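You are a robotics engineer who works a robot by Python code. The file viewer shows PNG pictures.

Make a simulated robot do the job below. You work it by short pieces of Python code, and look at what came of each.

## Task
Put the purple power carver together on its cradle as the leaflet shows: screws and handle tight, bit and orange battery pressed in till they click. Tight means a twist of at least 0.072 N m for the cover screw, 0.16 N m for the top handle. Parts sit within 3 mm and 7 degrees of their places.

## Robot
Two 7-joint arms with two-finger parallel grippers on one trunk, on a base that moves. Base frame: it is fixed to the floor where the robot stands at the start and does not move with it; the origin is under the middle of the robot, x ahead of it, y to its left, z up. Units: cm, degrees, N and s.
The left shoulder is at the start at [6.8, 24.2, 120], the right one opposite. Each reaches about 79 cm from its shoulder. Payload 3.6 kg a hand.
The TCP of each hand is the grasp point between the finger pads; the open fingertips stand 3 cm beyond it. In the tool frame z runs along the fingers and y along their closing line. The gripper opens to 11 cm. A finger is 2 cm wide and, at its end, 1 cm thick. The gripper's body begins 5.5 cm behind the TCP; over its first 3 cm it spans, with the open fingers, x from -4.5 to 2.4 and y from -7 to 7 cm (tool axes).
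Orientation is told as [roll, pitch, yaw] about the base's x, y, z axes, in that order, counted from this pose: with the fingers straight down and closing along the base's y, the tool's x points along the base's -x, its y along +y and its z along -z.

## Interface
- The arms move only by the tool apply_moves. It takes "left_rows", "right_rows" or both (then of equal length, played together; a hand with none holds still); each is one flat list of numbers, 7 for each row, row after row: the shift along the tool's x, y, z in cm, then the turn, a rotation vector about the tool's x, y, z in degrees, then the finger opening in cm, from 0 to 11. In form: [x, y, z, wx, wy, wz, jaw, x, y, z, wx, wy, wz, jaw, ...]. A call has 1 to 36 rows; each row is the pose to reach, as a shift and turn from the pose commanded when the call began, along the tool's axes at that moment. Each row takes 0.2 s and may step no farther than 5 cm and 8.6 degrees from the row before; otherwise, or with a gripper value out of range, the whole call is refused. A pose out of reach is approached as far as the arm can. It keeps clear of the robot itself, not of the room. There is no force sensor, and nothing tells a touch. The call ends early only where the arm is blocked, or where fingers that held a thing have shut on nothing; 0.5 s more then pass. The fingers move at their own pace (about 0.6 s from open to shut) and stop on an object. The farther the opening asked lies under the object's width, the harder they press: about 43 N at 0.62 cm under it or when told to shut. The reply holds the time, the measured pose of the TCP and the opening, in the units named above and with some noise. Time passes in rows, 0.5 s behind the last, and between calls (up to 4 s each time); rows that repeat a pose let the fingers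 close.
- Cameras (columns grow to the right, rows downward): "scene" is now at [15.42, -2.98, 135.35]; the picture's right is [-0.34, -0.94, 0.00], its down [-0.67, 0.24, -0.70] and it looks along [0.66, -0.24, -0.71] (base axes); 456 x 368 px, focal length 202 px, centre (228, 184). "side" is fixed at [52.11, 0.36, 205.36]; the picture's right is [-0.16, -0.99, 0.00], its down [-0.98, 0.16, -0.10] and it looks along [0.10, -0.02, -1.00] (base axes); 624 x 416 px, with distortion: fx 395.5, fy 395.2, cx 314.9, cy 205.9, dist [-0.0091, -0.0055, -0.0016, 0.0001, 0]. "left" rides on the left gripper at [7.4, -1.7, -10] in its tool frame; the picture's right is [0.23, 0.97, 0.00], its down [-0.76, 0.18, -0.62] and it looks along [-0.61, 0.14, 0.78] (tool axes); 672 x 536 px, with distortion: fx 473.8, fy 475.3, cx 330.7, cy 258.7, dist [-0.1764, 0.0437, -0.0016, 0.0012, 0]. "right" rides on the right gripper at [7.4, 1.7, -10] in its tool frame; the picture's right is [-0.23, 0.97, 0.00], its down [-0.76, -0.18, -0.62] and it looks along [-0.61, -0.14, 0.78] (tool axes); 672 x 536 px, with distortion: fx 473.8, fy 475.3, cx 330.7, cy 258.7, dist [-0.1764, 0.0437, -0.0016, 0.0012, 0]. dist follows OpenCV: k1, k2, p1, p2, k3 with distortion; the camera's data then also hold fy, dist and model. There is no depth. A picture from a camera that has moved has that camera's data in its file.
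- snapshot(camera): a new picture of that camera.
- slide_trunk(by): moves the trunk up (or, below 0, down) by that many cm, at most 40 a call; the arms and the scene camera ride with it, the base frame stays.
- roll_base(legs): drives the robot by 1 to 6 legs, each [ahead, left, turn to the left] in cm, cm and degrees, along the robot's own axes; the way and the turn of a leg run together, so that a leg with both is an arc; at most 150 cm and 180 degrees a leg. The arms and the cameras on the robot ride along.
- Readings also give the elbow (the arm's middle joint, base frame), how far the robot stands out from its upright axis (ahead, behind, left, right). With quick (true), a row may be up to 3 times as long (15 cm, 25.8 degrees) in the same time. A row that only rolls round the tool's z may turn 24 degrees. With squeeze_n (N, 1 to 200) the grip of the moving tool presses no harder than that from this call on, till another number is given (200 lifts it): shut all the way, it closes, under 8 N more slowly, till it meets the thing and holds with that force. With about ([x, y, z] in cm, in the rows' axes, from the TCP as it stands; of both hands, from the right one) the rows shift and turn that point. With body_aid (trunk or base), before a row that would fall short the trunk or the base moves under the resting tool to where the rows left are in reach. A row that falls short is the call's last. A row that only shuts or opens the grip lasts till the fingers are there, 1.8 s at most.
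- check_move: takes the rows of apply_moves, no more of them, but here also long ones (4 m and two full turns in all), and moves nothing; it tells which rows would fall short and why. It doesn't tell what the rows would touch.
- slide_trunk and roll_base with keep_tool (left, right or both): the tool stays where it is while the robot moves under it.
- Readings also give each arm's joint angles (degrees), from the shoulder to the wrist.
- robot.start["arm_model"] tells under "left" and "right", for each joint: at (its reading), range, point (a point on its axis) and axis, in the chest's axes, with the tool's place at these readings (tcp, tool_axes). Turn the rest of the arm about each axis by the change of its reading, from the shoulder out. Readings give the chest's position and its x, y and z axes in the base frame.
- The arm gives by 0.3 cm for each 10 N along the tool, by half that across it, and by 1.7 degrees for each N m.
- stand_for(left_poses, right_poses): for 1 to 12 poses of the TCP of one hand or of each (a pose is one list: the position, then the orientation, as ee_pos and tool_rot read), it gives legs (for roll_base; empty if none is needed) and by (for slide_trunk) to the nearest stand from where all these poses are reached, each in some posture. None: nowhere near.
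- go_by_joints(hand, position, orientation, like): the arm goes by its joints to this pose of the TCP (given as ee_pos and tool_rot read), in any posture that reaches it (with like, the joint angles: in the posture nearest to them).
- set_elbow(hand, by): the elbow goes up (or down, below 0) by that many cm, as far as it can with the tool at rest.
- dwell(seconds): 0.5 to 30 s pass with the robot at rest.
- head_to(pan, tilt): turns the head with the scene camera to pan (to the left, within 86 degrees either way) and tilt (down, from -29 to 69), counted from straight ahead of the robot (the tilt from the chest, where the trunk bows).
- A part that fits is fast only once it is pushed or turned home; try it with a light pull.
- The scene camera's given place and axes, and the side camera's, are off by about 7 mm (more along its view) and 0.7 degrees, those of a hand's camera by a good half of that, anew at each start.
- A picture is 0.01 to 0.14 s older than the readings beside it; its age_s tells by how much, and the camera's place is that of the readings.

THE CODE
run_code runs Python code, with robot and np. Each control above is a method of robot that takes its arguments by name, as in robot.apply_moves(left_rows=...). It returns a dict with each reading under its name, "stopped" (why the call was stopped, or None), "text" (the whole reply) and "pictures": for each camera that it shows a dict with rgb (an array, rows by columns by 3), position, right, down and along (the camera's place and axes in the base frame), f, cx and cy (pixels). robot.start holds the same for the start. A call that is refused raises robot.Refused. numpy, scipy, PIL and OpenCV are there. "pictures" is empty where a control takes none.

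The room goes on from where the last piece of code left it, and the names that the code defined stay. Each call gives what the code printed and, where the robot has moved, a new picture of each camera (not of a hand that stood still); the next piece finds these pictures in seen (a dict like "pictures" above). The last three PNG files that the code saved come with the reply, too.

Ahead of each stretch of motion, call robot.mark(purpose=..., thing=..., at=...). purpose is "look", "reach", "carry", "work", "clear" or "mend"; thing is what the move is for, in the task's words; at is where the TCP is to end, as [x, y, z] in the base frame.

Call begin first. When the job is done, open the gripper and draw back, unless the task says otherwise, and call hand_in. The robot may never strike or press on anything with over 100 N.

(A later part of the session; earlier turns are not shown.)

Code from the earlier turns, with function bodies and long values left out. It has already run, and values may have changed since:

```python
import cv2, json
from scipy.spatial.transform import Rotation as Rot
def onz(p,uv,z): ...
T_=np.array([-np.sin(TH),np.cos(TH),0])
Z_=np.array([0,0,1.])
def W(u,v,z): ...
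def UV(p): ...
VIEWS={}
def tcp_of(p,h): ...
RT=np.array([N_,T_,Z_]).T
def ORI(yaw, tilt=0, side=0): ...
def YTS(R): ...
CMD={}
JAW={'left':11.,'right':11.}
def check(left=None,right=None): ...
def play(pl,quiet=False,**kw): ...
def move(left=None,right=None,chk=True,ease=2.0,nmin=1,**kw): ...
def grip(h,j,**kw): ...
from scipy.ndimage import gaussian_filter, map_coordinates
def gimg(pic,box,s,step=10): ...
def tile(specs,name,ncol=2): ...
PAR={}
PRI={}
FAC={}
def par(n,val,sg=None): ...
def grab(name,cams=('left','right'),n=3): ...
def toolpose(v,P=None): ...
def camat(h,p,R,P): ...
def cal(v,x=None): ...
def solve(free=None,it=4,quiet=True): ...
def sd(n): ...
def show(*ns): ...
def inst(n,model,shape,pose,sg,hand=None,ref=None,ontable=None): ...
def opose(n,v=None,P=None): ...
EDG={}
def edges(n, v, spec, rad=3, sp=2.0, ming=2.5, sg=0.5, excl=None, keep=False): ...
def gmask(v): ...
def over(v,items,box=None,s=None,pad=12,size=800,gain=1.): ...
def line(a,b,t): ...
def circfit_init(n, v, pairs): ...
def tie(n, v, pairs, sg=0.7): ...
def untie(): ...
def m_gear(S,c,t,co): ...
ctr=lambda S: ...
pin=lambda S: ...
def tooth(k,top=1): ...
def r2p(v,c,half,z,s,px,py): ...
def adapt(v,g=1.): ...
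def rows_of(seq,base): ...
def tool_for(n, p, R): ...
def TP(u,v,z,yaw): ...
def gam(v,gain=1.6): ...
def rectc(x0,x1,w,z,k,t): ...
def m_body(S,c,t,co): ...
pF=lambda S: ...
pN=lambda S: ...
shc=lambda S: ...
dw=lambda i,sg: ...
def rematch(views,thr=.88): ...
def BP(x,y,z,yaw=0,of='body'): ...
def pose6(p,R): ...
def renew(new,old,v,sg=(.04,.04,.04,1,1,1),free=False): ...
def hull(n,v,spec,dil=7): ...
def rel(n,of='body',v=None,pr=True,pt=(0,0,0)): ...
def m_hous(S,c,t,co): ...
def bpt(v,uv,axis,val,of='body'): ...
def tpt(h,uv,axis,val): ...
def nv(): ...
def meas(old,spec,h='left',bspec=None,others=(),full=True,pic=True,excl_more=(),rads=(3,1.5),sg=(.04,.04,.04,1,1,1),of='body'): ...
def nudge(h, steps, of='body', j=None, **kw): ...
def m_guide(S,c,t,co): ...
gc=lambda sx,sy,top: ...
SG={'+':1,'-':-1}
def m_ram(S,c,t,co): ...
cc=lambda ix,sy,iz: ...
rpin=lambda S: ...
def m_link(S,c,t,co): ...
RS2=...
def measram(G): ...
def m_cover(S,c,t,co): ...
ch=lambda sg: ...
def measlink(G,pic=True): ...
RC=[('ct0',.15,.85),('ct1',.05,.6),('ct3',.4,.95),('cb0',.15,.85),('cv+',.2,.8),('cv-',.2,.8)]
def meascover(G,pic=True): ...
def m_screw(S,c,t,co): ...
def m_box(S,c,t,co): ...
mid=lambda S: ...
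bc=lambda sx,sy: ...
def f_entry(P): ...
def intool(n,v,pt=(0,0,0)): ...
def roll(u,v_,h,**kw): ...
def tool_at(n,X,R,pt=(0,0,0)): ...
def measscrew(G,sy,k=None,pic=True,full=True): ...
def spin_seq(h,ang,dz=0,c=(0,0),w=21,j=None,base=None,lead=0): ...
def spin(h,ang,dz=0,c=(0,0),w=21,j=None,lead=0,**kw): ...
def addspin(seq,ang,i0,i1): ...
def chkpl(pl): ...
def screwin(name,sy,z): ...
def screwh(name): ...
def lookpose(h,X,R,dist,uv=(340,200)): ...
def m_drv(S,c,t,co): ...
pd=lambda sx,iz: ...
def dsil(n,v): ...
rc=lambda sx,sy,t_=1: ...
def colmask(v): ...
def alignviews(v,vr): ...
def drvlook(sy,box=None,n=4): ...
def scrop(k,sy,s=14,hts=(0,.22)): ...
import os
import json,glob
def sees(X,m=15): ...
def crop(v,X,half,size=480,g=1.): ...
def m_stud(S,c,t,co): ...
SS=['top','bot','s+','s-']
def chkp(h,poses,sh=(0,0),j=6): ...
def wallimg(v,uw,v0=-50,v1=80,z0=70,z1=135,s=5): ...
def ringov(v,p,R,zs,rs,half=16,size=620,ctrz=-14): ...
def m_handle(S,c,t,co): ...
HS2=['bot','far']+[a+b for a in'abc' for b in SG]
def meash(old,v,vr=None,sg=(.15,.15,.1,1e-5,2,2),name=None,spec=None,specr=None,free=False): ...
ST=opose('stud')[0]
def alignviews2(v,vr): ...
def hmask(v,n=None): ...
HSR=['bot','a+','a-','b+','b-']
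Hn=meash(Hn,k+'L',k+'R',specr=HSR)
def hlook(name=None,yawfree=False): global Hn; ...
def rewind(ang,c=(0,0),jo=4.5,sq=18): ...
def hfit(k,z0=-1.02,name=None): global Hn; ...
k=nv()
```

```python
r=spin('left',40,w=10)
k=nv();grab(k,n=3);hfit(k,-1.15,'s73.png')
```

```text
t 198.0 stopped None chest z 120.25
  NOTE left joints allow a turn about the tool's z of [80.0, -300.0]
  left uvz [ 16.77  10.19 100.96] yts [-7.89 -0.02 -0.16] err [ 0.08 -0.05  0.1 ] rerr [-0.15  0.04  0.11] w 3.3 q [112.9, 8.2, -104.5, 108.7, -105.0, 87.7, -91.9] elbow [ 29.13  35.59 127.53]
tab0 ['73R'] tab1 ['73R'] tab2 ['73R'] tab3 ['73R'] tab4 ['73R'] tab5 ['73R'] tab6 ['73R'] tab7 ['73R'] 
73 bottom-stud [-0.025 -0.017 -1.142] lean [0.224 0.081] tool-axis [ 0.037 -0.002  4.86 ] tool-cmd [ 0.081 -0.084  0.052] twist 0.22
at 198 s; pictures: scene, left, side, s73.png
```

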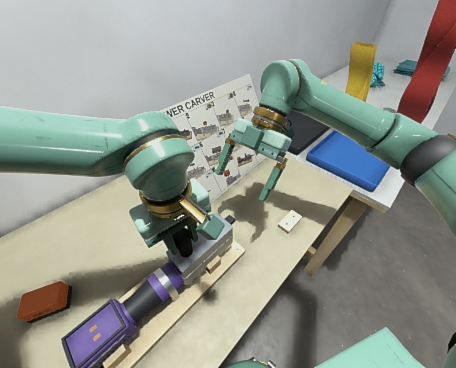

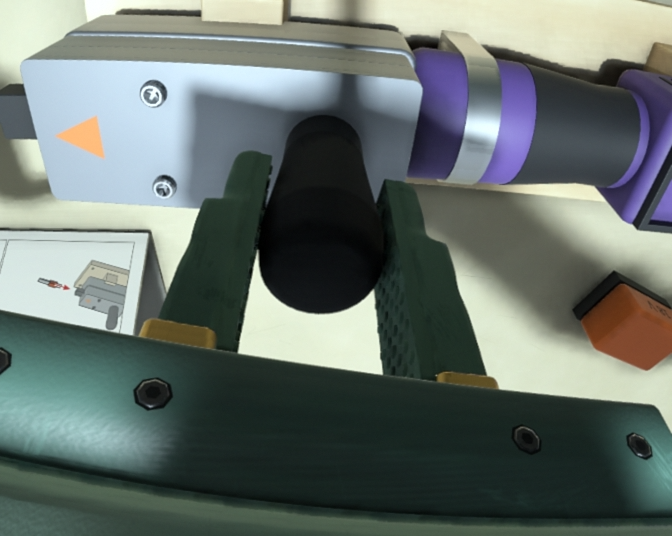

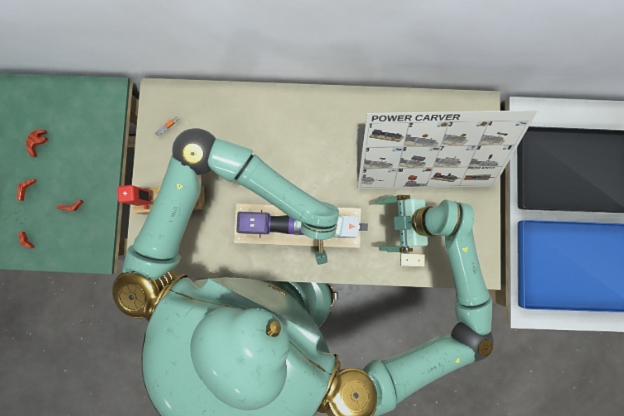

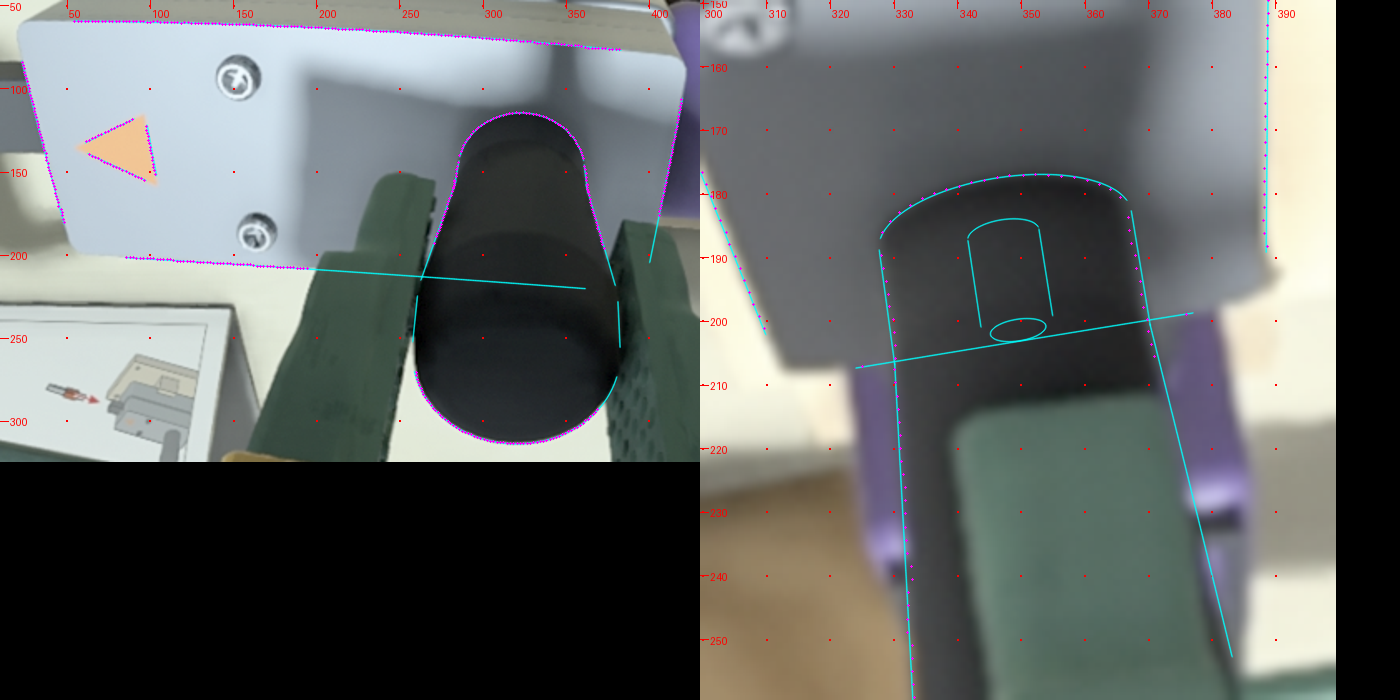

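```python
def enh(v,box,s,sig=8,g=14):
    a=VIEWS[v]['rgb'].astype(np.float32).mean(2)[box[1]:box[3],box[0]:box[2]];a=np.minimum(a,np.percentile(a,55)+12)
    hp=gaussian_filter(a,.7)-cv2.medianBlur(a.astype(np.uint8),2*sig+1);o=np.clip(128+hp*g,0,255).astype(np.uint8);o=cv2.resize(o,None,fx=s,fy=s,interpolation=cv2.INTER_CUBIC);o=np.stack([o]*3,2).copy();cv2.putText(o,v,(10,20),0,.7,(0,255,0),2);return o
tile([enh(v,(250,105,395,320),3,g=30) for v in('64L','71L','72L','73L')]+[enh(v,(315,170,395,290),5,5,30) for v in('70R','71R','72R','73R')],'s73b.png',4)
for f_ in sorted(glob.glob('/workdir/runs/start0/pics/*_left.json'))[-26:]:
    j=json.load(open(f_));q={k:np.array(j[k]) for k in('position','right','down','along')};p,R=tcp_of(q,'left');print(os.path.basename(f_),np.round(UV(p),2),np.round(YTS(R),2))
```

```text
726_left.json [ 16.79  10.32 101.2 ] [-87.8   -0.11   0.19]
728_left.json [ 16.89  10.34 101.31] [-87.79  -0.1    0.18]
731_left.json [ 16.65  10.38 101.09] [-68.13   0.05  -0.04]
732_left.json [ 16.65  10.38 101.09] [-68.13   0.05  -0.04]
733_left.json [ 16.65  10.38 101.09] [-68.13   0.05  -0.04]
734_left.json [ 16.65  10.38 101.09] [-68.13   0.05  -0.04]
738_left.json [ 16.65  10.38 101.09] [-68.13   0.05  -0.04]
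742_left.json [ 16.75  10.11 101.17] [-87.81  -0.01  -0.2 ]
744_left.json [ 16.73  10.12 101.17] [-87.8   -0.1   -0.31]
747_left.json [ 16.76  10.21 101.04] [-68.44  -0.24  -0.03]
748_left.json [ 16.76  10.21 101.04] [-68.44  -0.24  -0.03]
749_left.json [ 16.76  10.21 101.04] [-68.44  -0.24  -0.03]
750_left.json [ 16.76  10.21 101.04] [-68.44  -0.24  -0.03]
754_left.json [ 16.76  10.21 101.04] [-68.44  -0.24  -0.03]
758_left.json [ 16.8   10.52 100.96] [152.27  -0.02   0.3 ]
760_left.json [ 16.64  10.3  101.04] [151.79  -0.11   0.09]
763_left.json [ 16.9   10.35 101.1 ] [32.38  0.21 -0.02]
764_left.json [ 16.9   10.35 101.1 ] [32.38  0.21 -0.02]
765_left.json [ 16.9   10.35 101.1 ] [32.38  0.21 -0.02]
766_left.json [ 16.9   10.35 101.1 ] [32.38  0.21 -0.02]
770_left.json [ 16.9   10.35 101.1 ] [32.38  0.21 -0.02]
773_left.json [ 16.79  10.24 100.94] [-7.96  0.03 -0.12]
774_left.json [ 16.79  10.24 100.94] [-7.96  0.03 -0.12]
775_left.json [ 16.79  10.24 100.94] [-7.96  0.03 -0.12]
776_left.json [ 16.79  10.24 100.94] [-7.96  0.03 -0.12]
780_left.json [ 16.79  10.24 100.94] [-7.96  0.03 -0.12]
at 198 s; pictures: s73b.png
```

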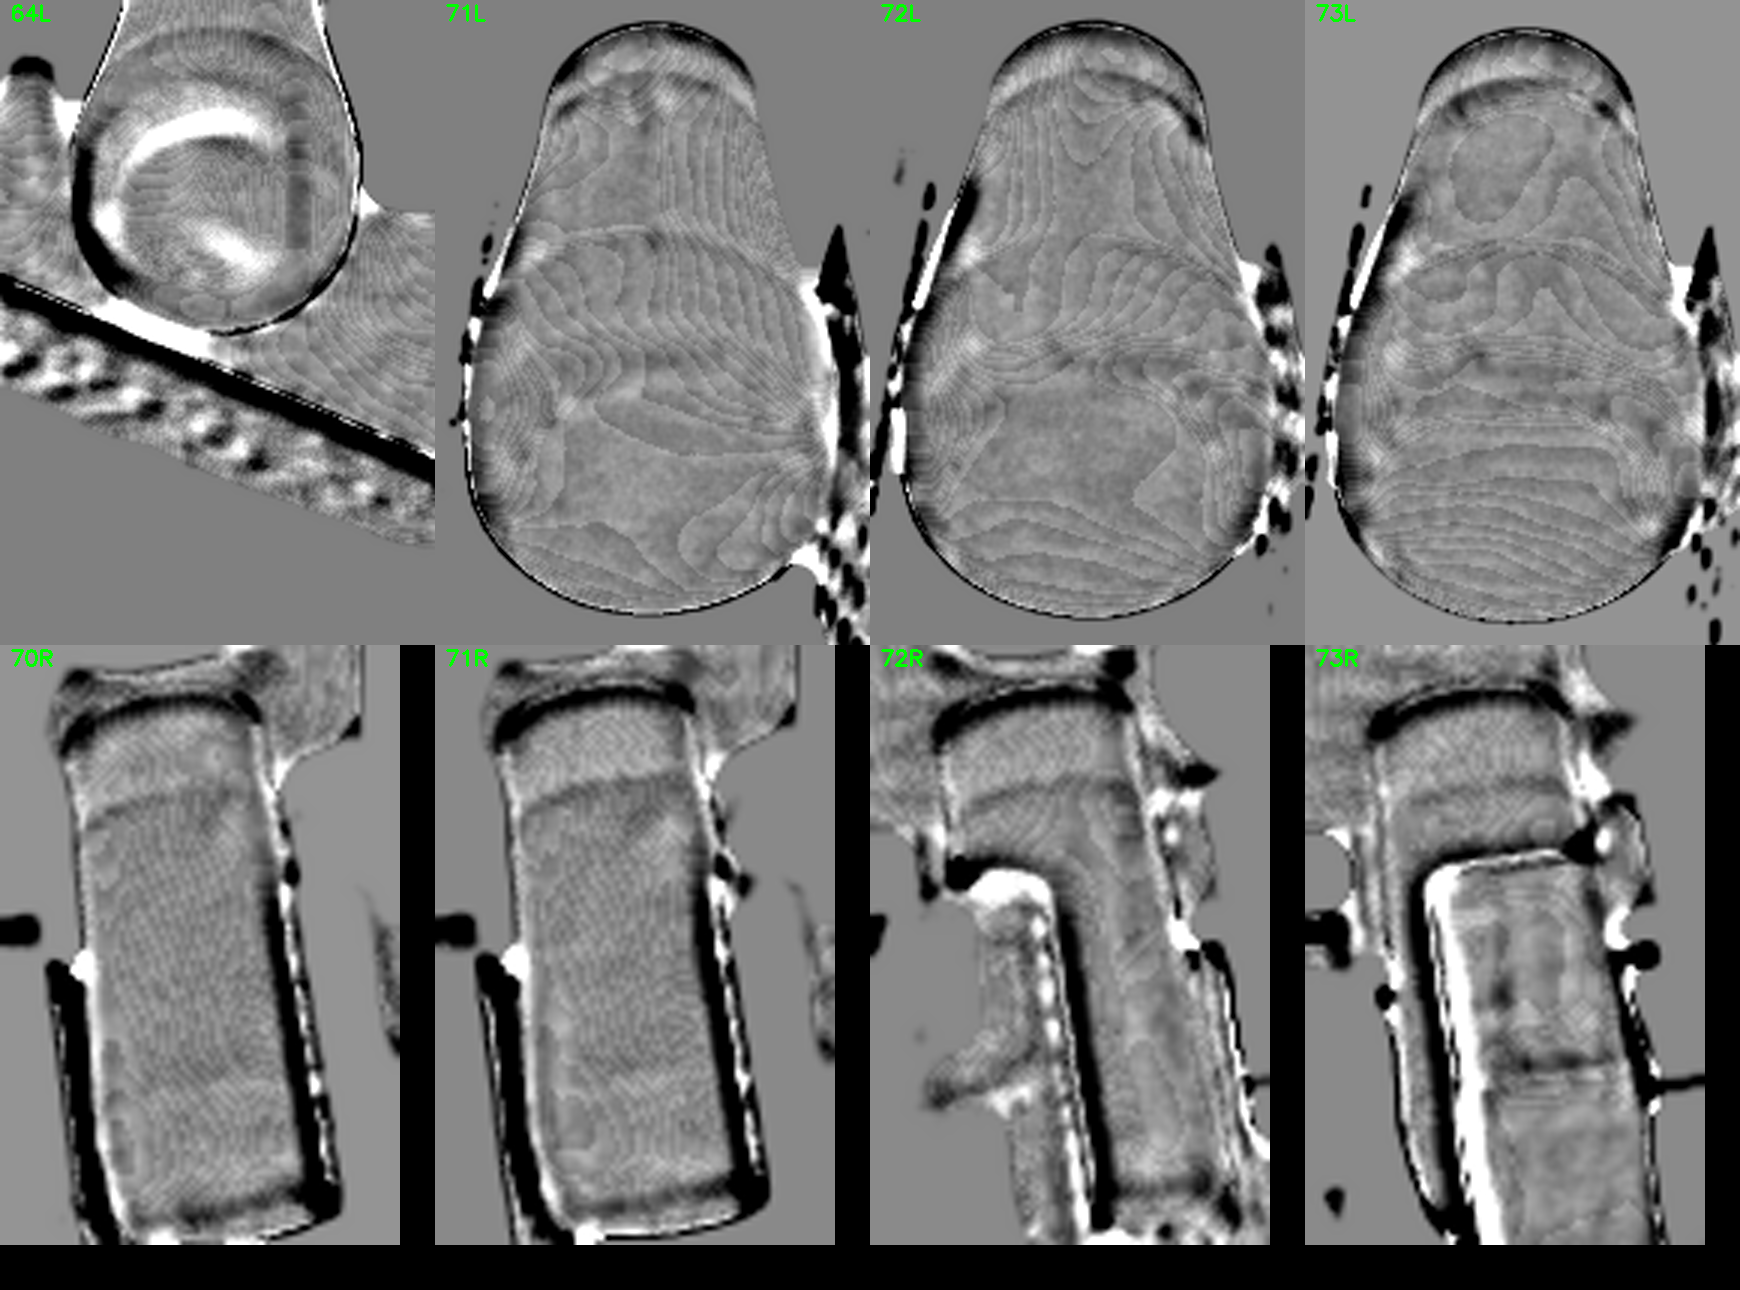

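```python
seq=[(CMD['left'][0],CMD['left'][1],0)]+spin_seq('left',45,w=12,j=0)
r=play(chkpl({'left':seq}),squeeze_n=40)
k=nv();grab(k,n=3);hfit(k,-1.15,'s74.png')
```

```text
check 6 every row is in reach
t 199.5 stopped None chest z 120.25
  NOTE left joints allow a turn about the tool's z of [30.0, -340.0]
  left uvz [ 16.8   10.14 100.99] yts [-51.58  -0.08  -0.31] err [ 0.12 -0.1   0.13] rerr [-0.13  0.3   1.42] w 3.23 q [115.3, 7.5, -106.8, 108.3, -101.4, 84.4, -135.4] elbow [ 28.24  35.55 128.63]
tab0 ['74R'] tab1 ['74R'] tab2 ['74R'] tab3 ['74R'] tab4 ['74R'] tab5 ['74R'] tab6 ['74R'] tab7 ['74R'] 
74 bottom-stud [-0.019  0.001 -1.147] lean [ 0.258 -0.129] tool-axis [ 0.064 -0.076  4.898] tool-cmd [ 0.109 -0.158  0.09 ] twist 1.43
at 199 s; pictures: scene, left, side, s74.png
```

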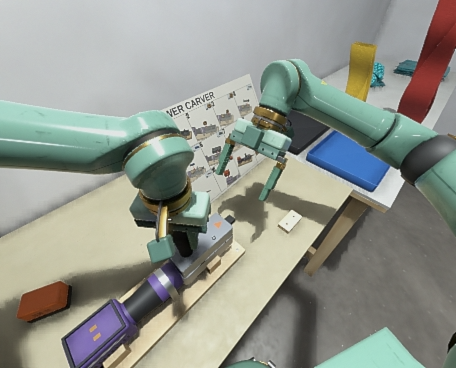

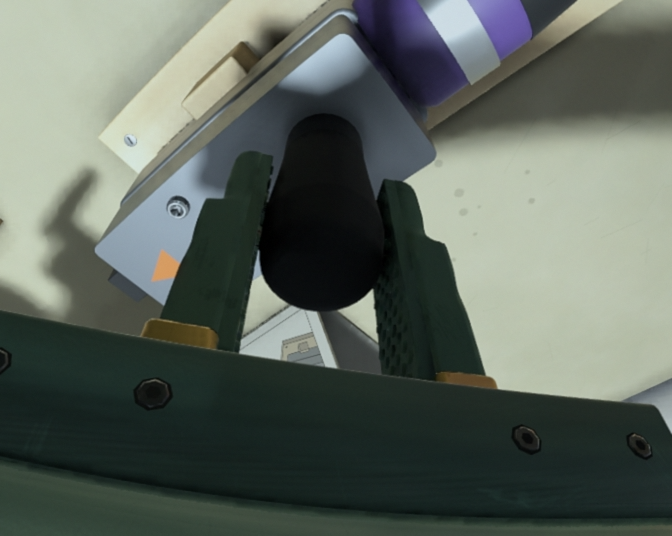

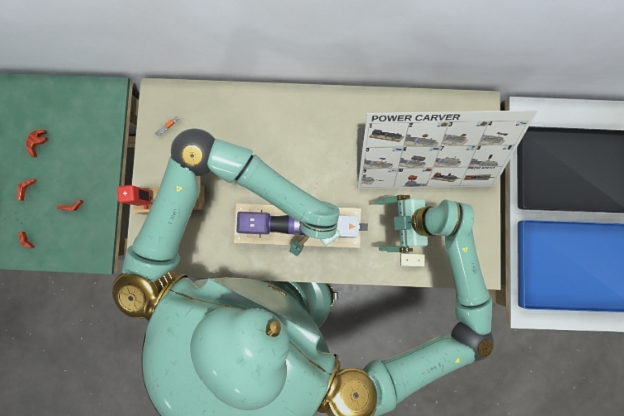

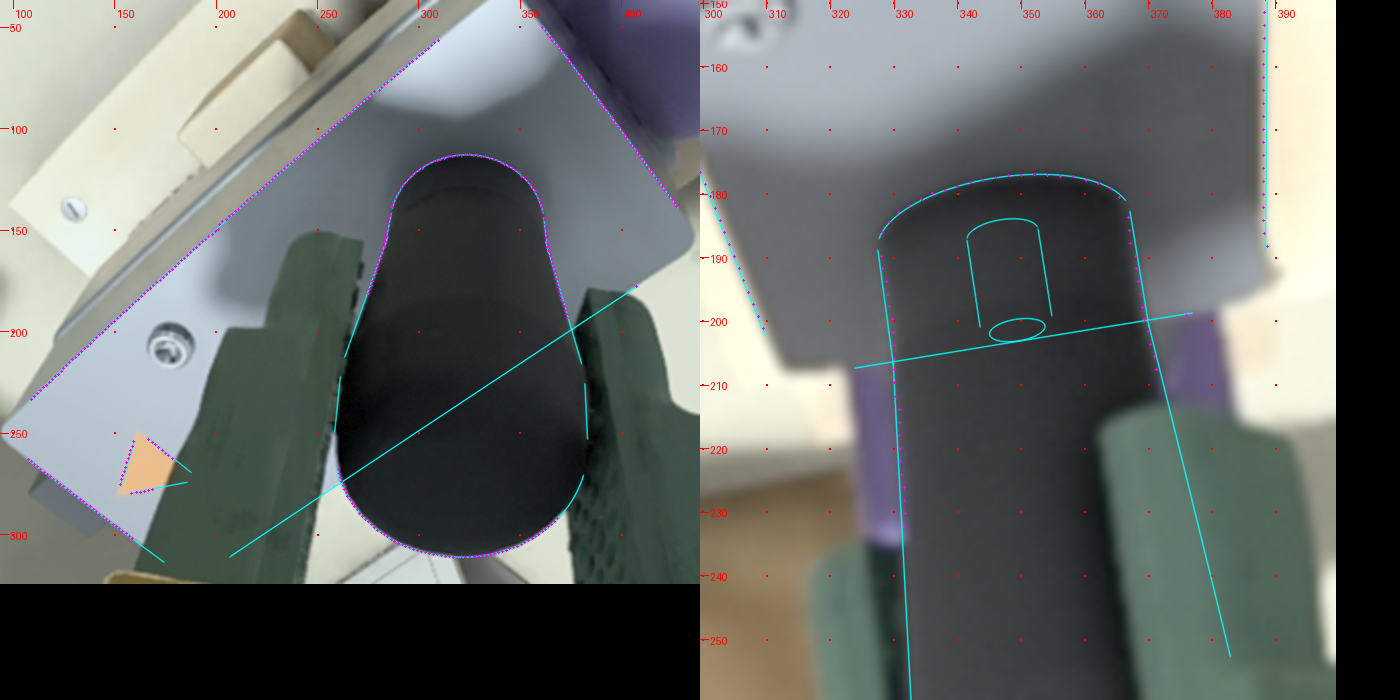

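```python
show('s_ram'); print(RC,RS2); rel('ramS')
XC=BP(13.77,0,1.05)[0];sc=[s for s in sees(XC,5) if s[0][-1] in'LR' and int(s[0][:-1])>=33];print([(a,b) for a,b,c in sc])
im=np.array(gimg(VIEWS['73L']['rgb'][::-1,::-1].copy(),(672-150,536-335,672-10,536-235),5,1000))
tile([im,crop('64L',W(49.5,55.5,84.4),2.5,600,1.4),crop('36L',W(46.8,58.3,84.4),4.5,600),np.array(gimg(gam('62R',1.5),(270,0,360,70),7))],'s74b.png')
c=cal('36L')
for uv,z in[((12,62),.7),((25.5,80),.9),((47,106),.9),((81,141),.4)]: print(np.round(UV(onz(c,uv,84.02+z)),2))
```

```text
s_ram [-0.76   0.587  1.146  6.834  9.126  0.989 -0.058  1.312  0.394  0.306  2.147  0.55   0.281  0.991] sd None
[('ct0', 0.15, 0.85), ('ct1', 0.05, 0.6), ('ct3', 0.4, 0.95), ('cb0', 0.15, 0.85), ('cv+', 0.2, 0.8), ('cv-', 0.2, 0.8)] [('bt+', 0.15, 0.85), ('bt-', 0.15, 0.85), ('ct0', 0.15, 0.85), ('ct1', 0.15, 0.85), ('ct2', 0.15, 0.85), ('ct3', 0.15, 0.85), ('cb0', 0.15, 0.85), ('cv+', 0.2, 0.8), ('cv-', 0.2, 0.8), ('st', 0.15, 0.85), ('sv+', 0.15, 0.85), ('sv-', 0.15, 0.85), ('pinc', 0.3, 0.7), ('pin+', 0.2, 0.9), ('pin-', 0.1, 0.7), ('pinb', -0.2, 0.2), ('bb+', 0.2, 0.9)]
ramS in body xyz,yaw,rx,ry [ 4.654 -0.039  0.316  0.052  1.003 -0.033] sd [0. 0. 0. 0. 0. 0.]
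[('36R', np.float64(18.3)), ('37R', np.float64(17.3)), ('38R', np.float64(16.9)), ('39R', np.float64(16.6)), ('40R', np.float64(16.4)), ('41R', np.float64(16.2)), ('46R', np.float64(19.9)), ('47R', np.float64(19.2)), ('48R', np.float64(18.5)), ('49R', np.float64(14.7)), ('50R', np.float64(19.7)), ('52R', np.float64(19.7)), ('53L', np.float64(31.2)), ('53R', np.float64(19.8)), ('54L', np.float64(29.9)), ('54R', np.float64(19.8)), ('55L', np.float64(29.6)), ('55R', np.float64(19.7)), ('56L', np.float64(28.0)), ('56R', np.float64(19.8)), ('57L', np.float64(27.4)), ('57R', np.float64(19.8)), ('58L', np.float64(27.4)), ('58R', np.float64(19.8)), ('59L', np.float64(27.1)), ('59R', np.float64(19.8)), ('60R', np.float64(19.7)), ('61R', np.float64(19.7)), ('62R', np.float64(19.7)), ('63R', np.float64(20.0)), ('66L', np.float64(28.5)), ('66R', np.float64(20.0)), ('67L', np.float64(27.8)), ('67R', np.float64(20.0)), ('68L', np.float64(27.5)), ('68R', np.float64(20.0)), ('69R', np.float64(20.0)), ('70R', np.float64(20.0)), ('71R', np.float64(20.0)), ('72R', np.float64(20.0)), ('73R', np.float64(20.0)), ('74L', np.float64(24.3)), ('74R', np.float64(20.0))]
[48.74 55.81 84.72]
[47.56 57.11 84.92]
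[45.8  59.13 84.92]
[43.11 62.19 84.42]
at 199 s; pictures: s74b.png
```

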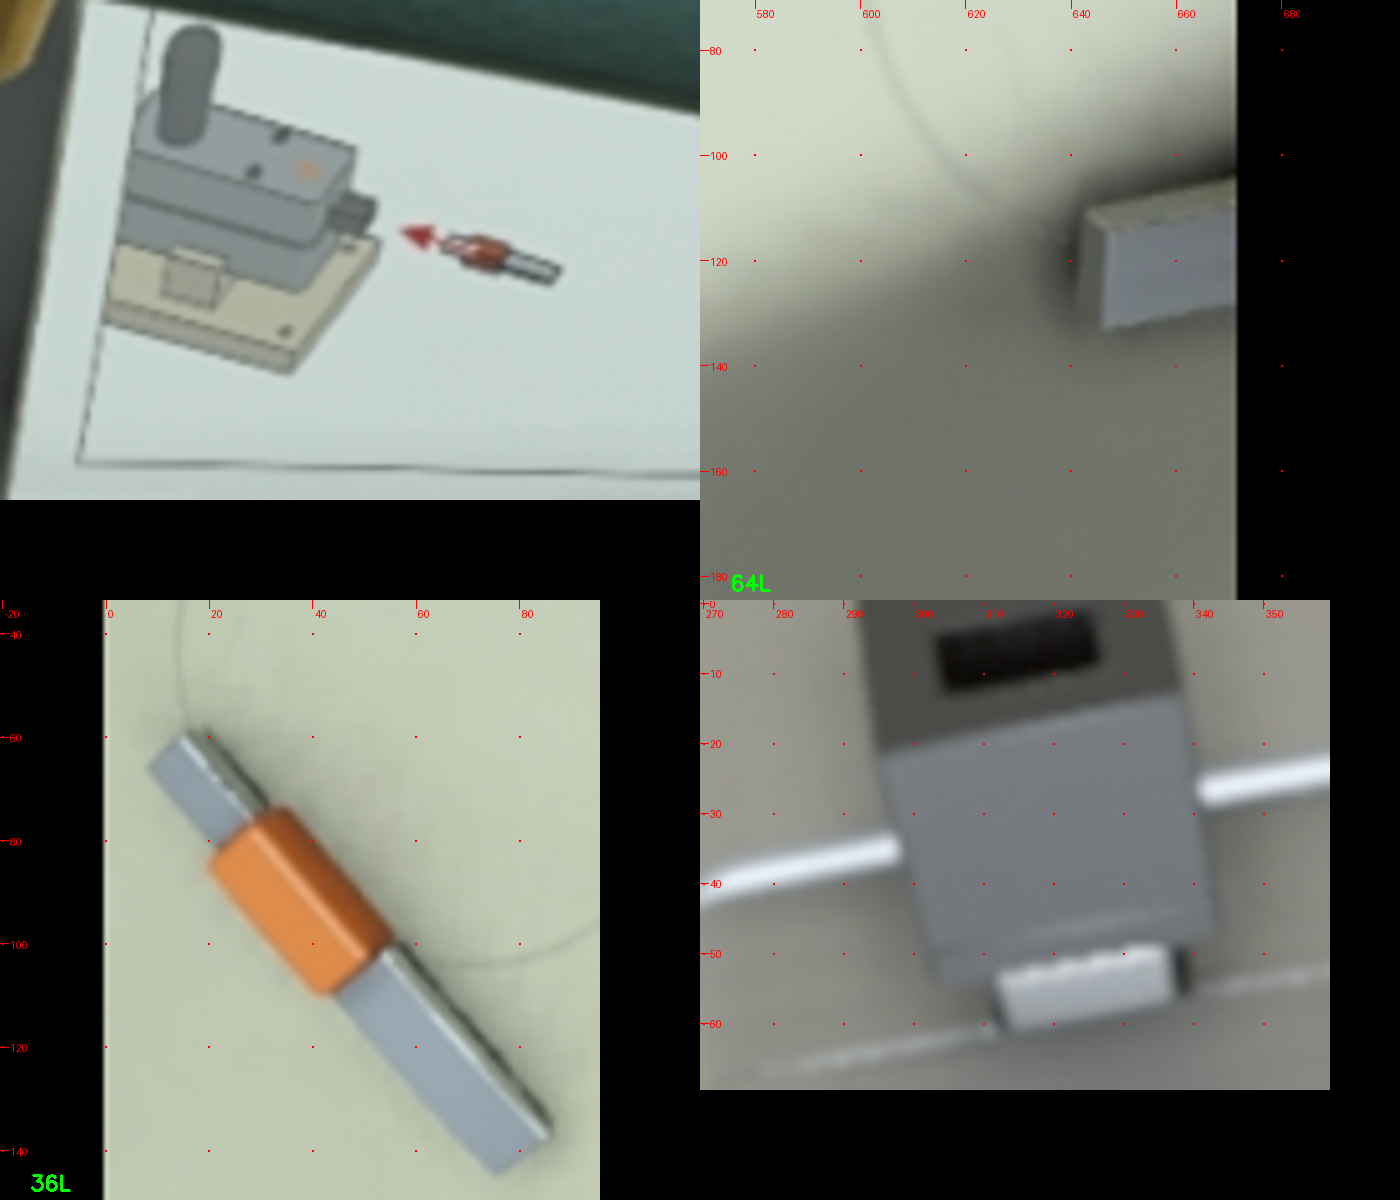

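```python
def m_bit(S,c,t,co):
    Ls,ws,hs,Lc,wc,hcl,Lb,wb,hb=S   # origin: centre of the collar's shank-side face
    part=c[0];x0,x1,w,h,f={'s':(-Ls,0,ws,hs,.04),'c':(0,Lc,wc,hcl,.2),'b':(Lc,Lc+Lb,wb,hb,.04)}[part]
    if c[1] in'+-':   # outline along the bit, rounded corners
        best=None
        for sy in(1,-1):
            for sz in(1,-1):
                C=np.array([sy*(w-f),sz*(h-f)]);d=C-co[1:];D=np.hypot(*d);a=np.arctan2(d[0],-d[1])+SG[c[1]]*np.arcsin(f/D)
                if best is None or SG[c[1]]*a>SG[c[1]]*best[0]: best=(a,co[1:]+np.sqrt(D*D-f*f)*np.array([np.sin(a),-np.cos(a)]))
        y,z=best[1];return line((x0,y,z),(x1,y,z),t)
    if c[1]=='t': return rectc(x0,x1,w,h,int(c[2]),t)
    if c[1]=='b': return rectc(x0,x1,w,-h,int(c[2]),t)
    if c[1]=='v': return line((x0,SG[c[2]]*w,-h),(x0,SG[c[2]]*w,h),t)
par('s_bit',[1.8,.45,.25,2.65,.65,.45,4.05,.5,.2],[.2,.1,.08,.2,.1,.1,.3,.1,.1])
inst('bit',m_bit,'s_bit',[47.56,57.11,84.47,131.4],[1,1,1,10,.02,.02])
FAC[('on','bit')]=(['o_bit','table','s_bit'],lambda P:(P['o_bit'][2:3]-P['table']-P['s_bit'][5])/.01)
BS=[('s+',.1,.8),('s-',.1,.8),('c+',.15,.85),('c-',.15,.85),('b+',.1,.9),('b-',.1,.9),('st2',.15,.85),('ct2',.25,.75),('ct0',.25,.75),('bt0',.15,.85)]
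for rad in(2.5,1.5):
    edges('bit','36L',BS,rad=rad);edges('bit','5L',BS[:4],rad=rad,sg=1.);edges('bit','64L',[('s+',.05,.5),('s-',.05,.5),('st2',.15,.85),('sb2',.15,.85)],rad=rad+1);solve(['o_bit','s_bit'])
show('o_bit','s_bit')
# chuck
RC3=[('ct0',.1,.9),('ct1',.05,.6),('ct3',.4,.95),('cb0',.15,.85),('cv+',.15,.85),('cv-',.15,.85),('st',.15,.85),('sb',.15,.85),('sv+',.15,.85),('sv-',.15,.85)]
CV=['41R','48R','49R','46R','62R','74R']
par('s_chuck',PAR['s_ram'],[1e-5,1e-5,1e-5,1e-5,1e-5,.05,.05,1e-5,1e-5,1e-5,1e-5,.05,.05,.05])
inst('chuck',m_ram,'s_chuck',PAR['o_ramS'],[.1,.1,.1,.01,.05,2])
for rad in(2.5,1.5):
    for v in CV: edges('chuck',v,RC3,rad=rad)
    for v in('58L','54L','73L'): edges('chuck',v,RC3[:3],rad=rad)
    solve(['o_chuck','s_chuck'])
show('s_chuck');S_=PAR['s_chuck'];rel('chuck',pt=(S_[4],0,(S_[12]+S_[13])/2))
tile([over(v,['bit'],size=470) for v in('36L','5L','64L')]+[over(v,['chuck'],size=470,gain=1.4) for v in CV+['58L','54L','73L'] if('chuck',v) in EDG],'s74c.png',4)
```

```text
o_bit [ 47.625  57.159  84.565 131.803   0.      0.   ] sd [0.02  0.018 0.022 0.118 0.02  0.02 ]
s_bit [1.779 0.517 0.217 2.673 0.729 0.558 4.08  0.575 0.273] sd [0.028 0.009 0.011 0.032 0.021 0.023 0.035 0.059 0.081]
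s_chuck [-0.76   0.587  1.146  6.834  9.126  0.976  0.005  1.312  0.394  0.306  2.147  0.517  0.446  0.982] sd [0.    0.    0.    0.    0.    0.002 0.032 0.    0.    0.    0.    0.007 0.01  0.008]
chuck in body xyz,yaw,rx,ry [13.728  0.019  0.979  0.052  1.658 -0.046] sd [0.002 0.002 0.003 0.01  0.223 0.049]
at 199 s; pictures: s74c.png
```

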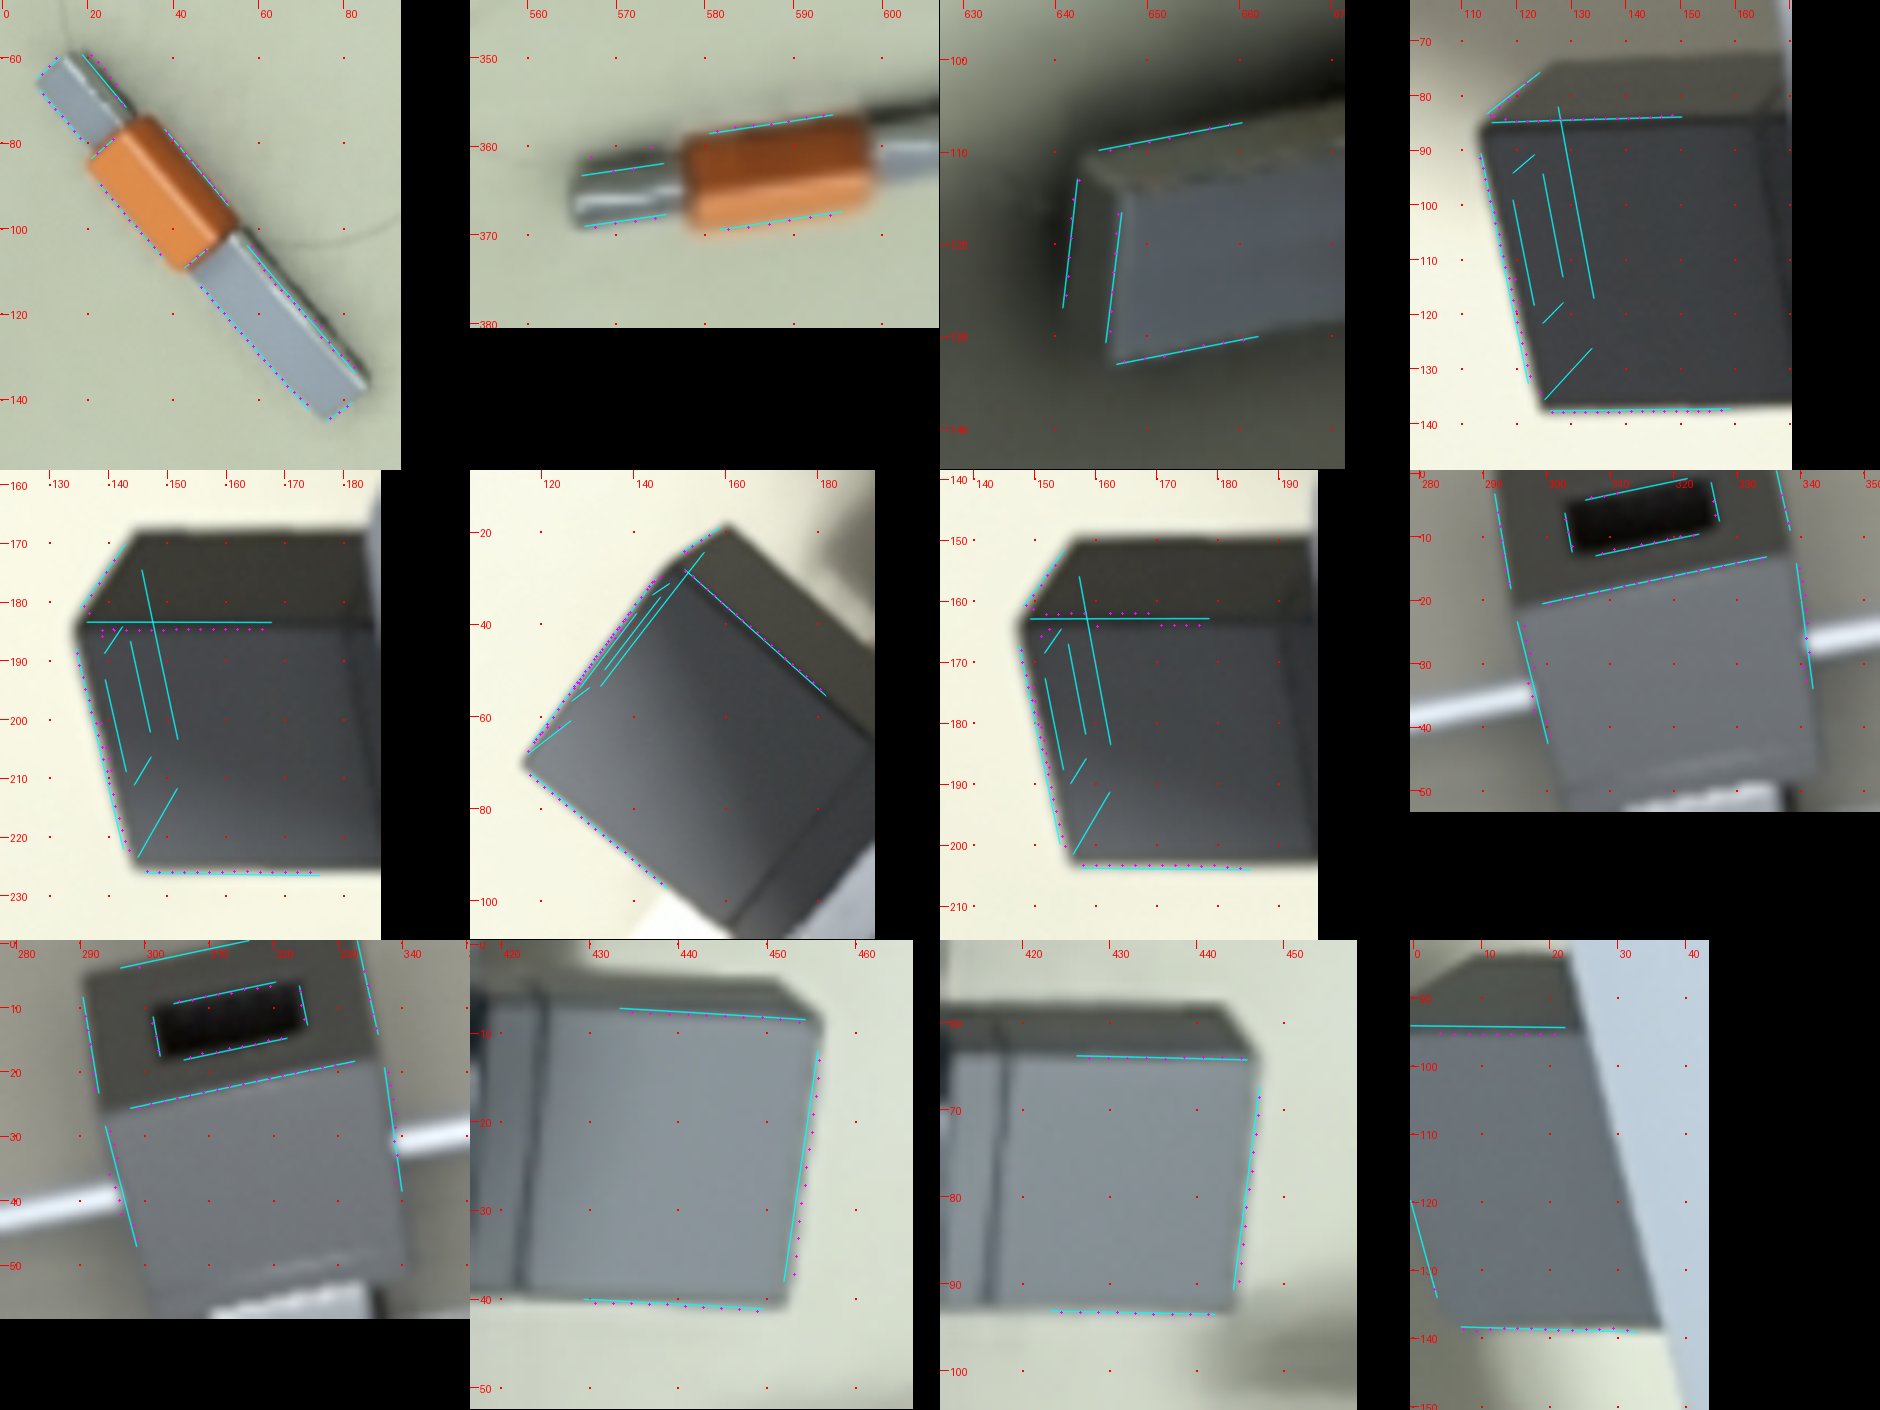

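```python
def handpts(h,p,R,j):
    P_=[]
    def bx(x,y,z):
        g=np.meshgrid(*[np.linspace(a,b,max(2,int((b-a)/.7)+1)) for a,b in(x,y,z)]);P_.append(np.stack([a.ravel() for a in g],1))
    bx((-2.4,2.4),(-7,7),(-11,-5.5));bx((-4.5,-2.4),(-1.8,1.8),(-11,-6));bx((-4.5,4.5),(-4.5,4.5),(-24,-11))
    for s in(1,-1): bx((-1,1),tuple(sorted((s*j/2,s*(j/2+1.5)))),(-5.5,3))
    yc=-2.2 if h=='left' else 2.2;bx((6,11),(yc-2,yc+2),(-14,-8.5))
    return np.vstack(P_)@R.T+p
from scipy.spatial import cKDTree
MO=BP(13.728,.019,.979)[0];print(UV(MO))
Lp=np.vstack([handpts('left',MO-T_*d+Z_*(2.6+dz),ORI(270),1.5) for d,dz in((1.4,0),(4,0),(4,6))]);tr=cKDTree(Lp)
for yaw,tilt,dist,uv in[(-315,30,22,(340,130)),(-315,30,24,(340,170)),(-315,22,22,(340,200)),(-320,20,22,(340,230)),(-315,15,21,(340,250)),(-315,12,20,(340,270)),(-320,12,22,(340,290))]:
    Ro=ORI(yaw,tilt);po=lookpose('right',MO,Ro,dist,uv);Q=handpts('right',po,Ro,11);o=camat('right',po,Ro,PAR)[0]
    print(yaw,tilt,dist,uv,'tcp',np.round(UV(po),1),'cam',np.round(UV(o),1),'elev',round(np.degrees(np.arcsin((o-MO)[2]/dist))),'gap',round(tr.query(Q)[0].min(),1),'minz',round(Q[:,2].min(),1),chkp('right',[(po,Ro)],j=11))
```

```text
[16.87 -3.56 92.5 ]
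-315 30 22 (340, 130) tcp [ 13.   -7.5 100.6] cam [  3.3 -14.7 105.7] elev 37 gap 0.0 minz 97.6 every row is in reach
-315 30 24 (340, 170) tcp [ 10.7  -9.  100.2] cam [  1.  -16.2 105.3] elev 32 gap 0.1 minz 97.2 every row is in reach
-315 22 22 (340, 200) tcp [11.9 -7.7 99. ] cam [  2.8 -14.3 105.6] elev 37 gap 0.1 minz 95.8 every row is in reach
-320 20 22 (340, 230) tcp [11.  -7.4 98.1] cam [  1.6 -13.  105.1] elev 35 gap 0.1 minz 94.9 every row is in reach
-315 15 21 (340, 250) tcp [11.9 -7.3 97.3] cam [  3.4 -13.3 105.3] elev 38 gap 0.0 minz 94.2 every row is in reach
-315 12 20 (340, 270) tcp [12.2 -7.  96.4] cam [  4.  -12.6 104.9] elev 38 gap 0.0 minz 93.2 every row is in reach
-320 12 22 (340, 290) tcp [10.  -7.6 96.9] cam [  1.4 -12.5 105.4] elev 36 gap 0.0 minz 93.7 every row is in reach
at 199 s; pictures: scene, side
```

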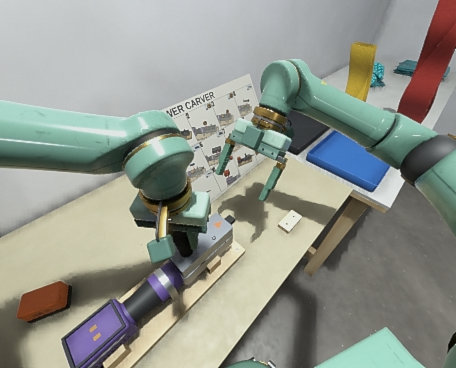

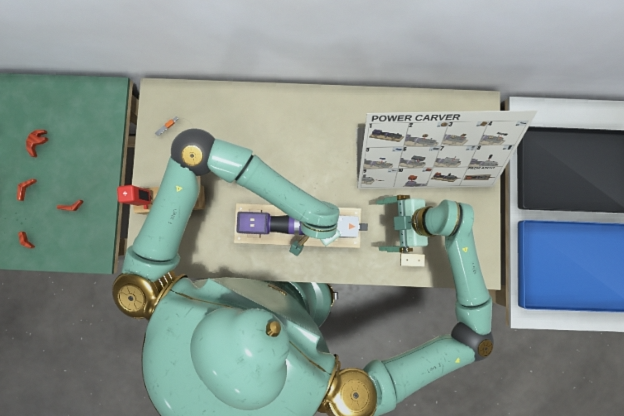

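```python
res=[]
for yaw in range(-380,-279,10):
  for tilt in range(0,51,10):
    Ro=ORI(yaw,tilt)
    for uv in[(x,y) for x in(60,150,250,340,430,520,610) for y in(40,100,170,240,300) if not gmask('74R')[max(0,y-35):y+35,max(0,x-45):x+45].any()]:
      for dist in(18,20,22,24,26,28):
        po=lookpose('right',MO,Ro,dist,uv);o=camat('right',po,Ro,PAR)[0];d=RT.T@(o-MO);el=np.degrees(np.arcsin(d[2]/dist));az=np.degrees(np.arctan2(d[1],d[0]))%360
        if not(el<24 and 195<az<226): break
        Q=handpts('right',po,Ro,11)[::3]
        if Q[:,2].min()<89: continue
        g=tr.query(Q,distance_upper_bound=8)[0].min()
        if g>4: res.append((dist,round(el),round(az),yaw,tilt,uv,np.round(UV(po),1),round(g,1),round(Q[:,2].min(),1)));break
res.sort(key=lambda t:(t[0],t[1]))
for t in res[:22]: print(t,chkp('right',[(W(*t[6]),ORI(t[3],t[4]))],j=11)[:90])
```

```text
(24, 10, 195, -350, 50, (430, 170), array([ 7.1, -9.2, 96.1]), np.float64(4.3), np.float64(93.2)) right hand would fall short: row 1 (row 1: joint 4, 7 at its end (1 is at the shoulder); s
(26, 10, 205, -340, 50, (430, 170), array([  6.5, -11.6,  96.5]), np.float64(5.5), np.float64(93.5)) every row is in reach
(26, 10, 215, -330, 50, (430, 170), array([  8. , -13.3,  96.5]), np.float64(5.1), np.float64(93.5)) every row is in reach
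(26, 10, 225, -320, 50, (430, 170), array([  9.9, -14.7,  96.5]), np.float64(4.5), np.float64(93.5)) every row is in reach
(26, 12, 204, -330, 50, (340, 170), array([ 5.8, -9.1, 97.4]), np.float64(4.4), np.float64(94.4)) every row is in reach
(26, 12, 214, -320, 50, (340, 170), array([  7. , -10.9,  97.4]), np.float64(4.6), np.float64(94.4)) every row is in reach
(26, 12, 224, -310, 50, (340, 170), array([  8.4, -12.6,  97.4]), np.float64(4.7), np.float64(94.4)) every row is in reach
(26, 20, 195, -350, 40, (430, 170), array([ 6.1, -9.6, 98.6]), np.float64(4.0), np.float64(95.7)) right hand would fall short: row 1 (row 1: joint 4, 7 at its end (1 is at the shoulder); s
(28, 18, 197, -350, 50, (430, 100), array([  4.5, -10.7, 100.6]), np.float64(4.1), np.float64(97.6)) right hand would fall short: row 1 (row 1: joint 4, 7 at its end (1 is at the shoulder); s
(28, 20, 205, -340, 40, (430, 170), array([  5.6, -12.1,  99.3]), np.float64(4.7), np.float64(96.4)) every row is in reach
(28, 20, 215, -330, 40, (430, 170), array([  7.3, -14. ,  99.3]), np.float64(4.2), np.float64(96.4)) every row is in reach
(28, 22, 214, -320, 40, (340, 170), array([  6.2, -11.3, 100.2]), np.float64(4.1), np.float64(97.3)) every row is in reach
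at 199 s; pictures: scene, side
```

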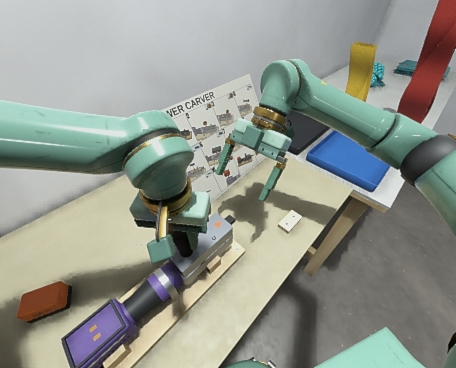

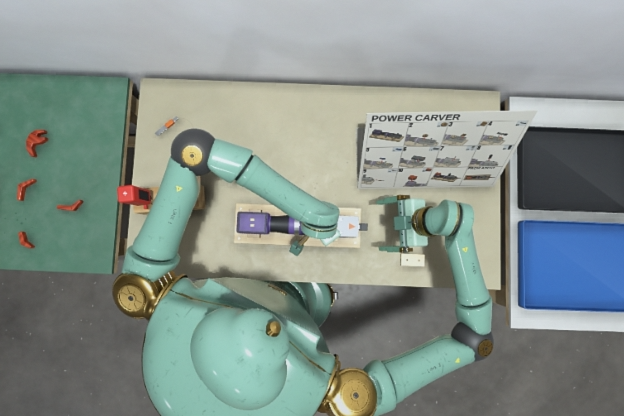

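```python
Ro=ORI(-320,50);po=lookpose('right',MO,Ro,26.5,(340,170))
pb_=BP(1.5,0,0,of='bit')[0];pb_[2]=87.15;Rb_=ORI(131.8,0)
p0=CMD['left'][0]
wl=[dict(p=p0+Z_*6,R=ORI(-45),v=2.6,b=1.2),dict(p=W(28,24,106),R=ORI(20),w=8.3,b=5),dict(p=W(40,46,100),R=ORI(92),w=8.3,b=5),dict(p=pb_+Z_*3.3,R=Rb_,j=4,w=8.3,v=3.5)]
wr=[dict(p=W(12,-11,102.5),R=ORI(-292,43),b=3),dict(p=po,R=Ro)]
JAW['left']=5.5
if check(left=wl,right=wr):
    robot.mark(purpose='clear',thing='top handle',at=[float(x) for x in p0+Z_*6])
    grip('left',5.5,quiet=True,squeeze_n=200)
    robot.mark(purpose='reach',thing='bit',at=[float(x) for x in pb_])
    r=move(left=wl,right=wr,chk=False)
    k=nv();grab(k,n=5);print(k)
else: JAW['left']=0
```

```text
check 26 rows: every row is in reach
t 205.6 stopped None chest z 120.08
  NOTE left joints allow a turn about the tool's z of [130.0, -210.0]
  NOTE right joints allow a turn about the tool's z of [180.0, -290.0]
  left uvz [46.72 58.31 90.48] yts [131.61   0.16   0.28] err [0.1  0.03 0.03] rerr [-0.07  0.32 -0.19] w 4.04 q [107.1, 75.6, -121.4, 82.9, -107.5, 80.9, -41.4] elbow [ 22.27  69.39 120.16]
  right uvz [  6.55 -11.18  97.49] yts [40.42 49.99 -0.18] err [-0.01  0.04 -0.02] rerr [-0.1  -0.06  0.29] w 10.78 q [16.5, 94.7, -34.5, 132.8, -72.6, 29.3, 122.0] elbow [-30.5  -26.76 121.19]
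75
at 206 s; pictures: scene, right, left, side
```

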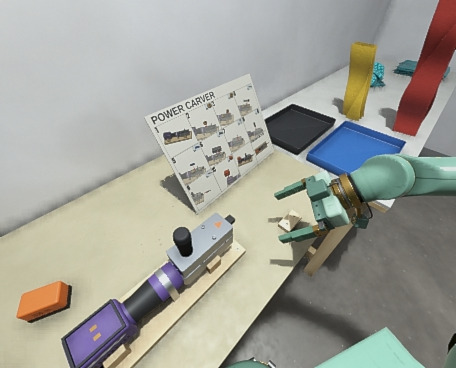

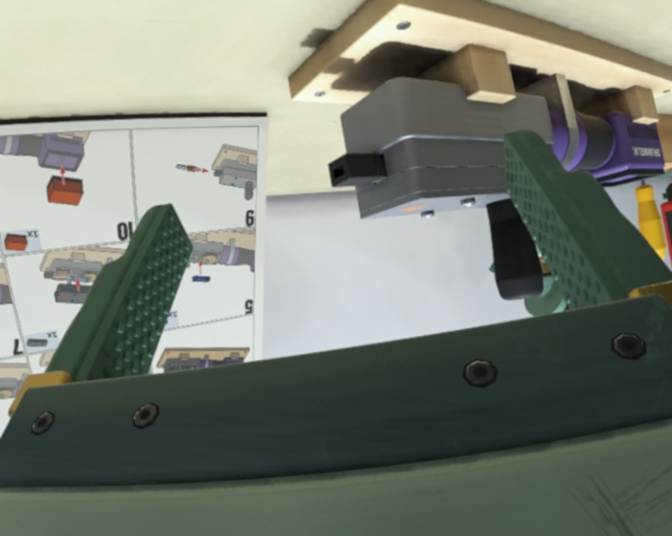

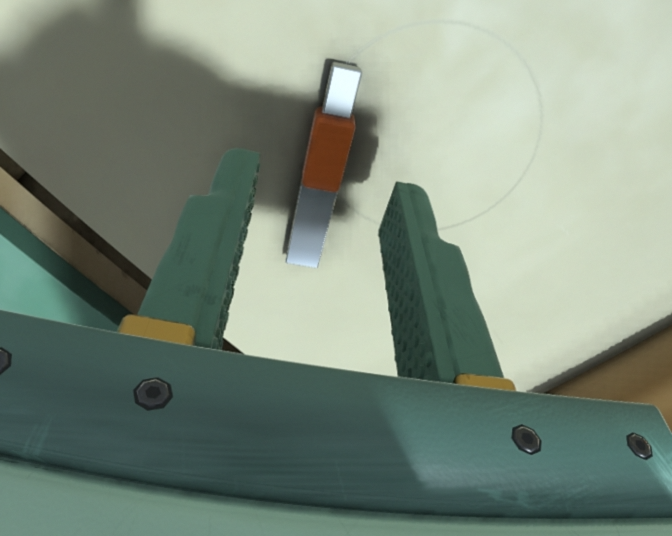

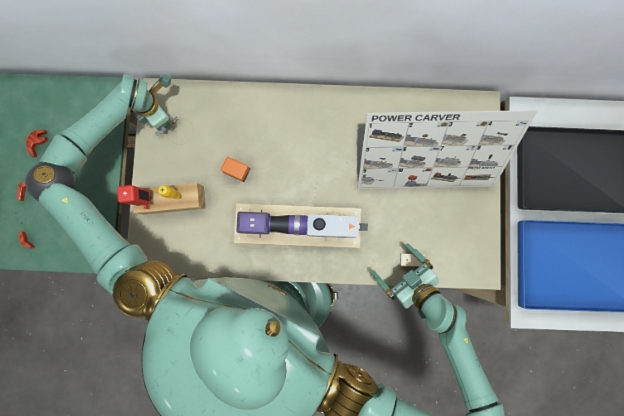

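```python
PRI['o_bit'][1][4:]=1.
BS2=[('st1',.15,.8),('st3',.2,.85),('st2',.15,.85),('sb2',.15,.85),('c+',.15,.85),('c-',.15,.85),('b+',.25,.9),('b-',.25,.9),('ct0',.25,.75),('bt0',.15,.85)]
for rad in(4,2.5,1.5):
    edges('bit','75L',BS2,rad=rad)
    edges('bit','36L',BS,rad=1.5);edges('bit','5L',BS[:4],rad=1.5,sg=1.);edges('bit','64L',[('s+',.05,.5),('s-',.05,.5),('st2',.15,.85),('sb2',.15,.85)],rad=2);solve(['o_bit','s_bit','dv_75L','dv_36L'])
show('o_bit','s_bit','dv_75L');print(intool('bit','75L',(1.5,0,0)))
tile([over('75L',['bit'],size=900,gain=1.3),gimg(gam('75L',1.3),(295,50,375,140),10),over('75R',[('chuck',RC3)],box=(320,140,400,200),size=900,gain=1.6)],'s75.png',3)
```

```text
o_bit [ 47.631  57.146  84.568 132.563  -1.398   2.776] sd [0.02  0.024 0.014 0.067 0.502 0.499]
s_bit [1.742 0.489 0.259 2.645 0.736 0.562 3.966 0.699 0.114] sd [0.028 0.003 0.008 0.03  0.005 0.013 0.019 0.004 0.015]
dv_75L [ 0.041  0.005  0.029  0.018 -0.006 -0.019] sd [0.013 0.014 0.032 0.05  0.05  0.049]
[-0.03  0.13  5.92]
at 206 s; pictures: none, as the robot has not moved
```

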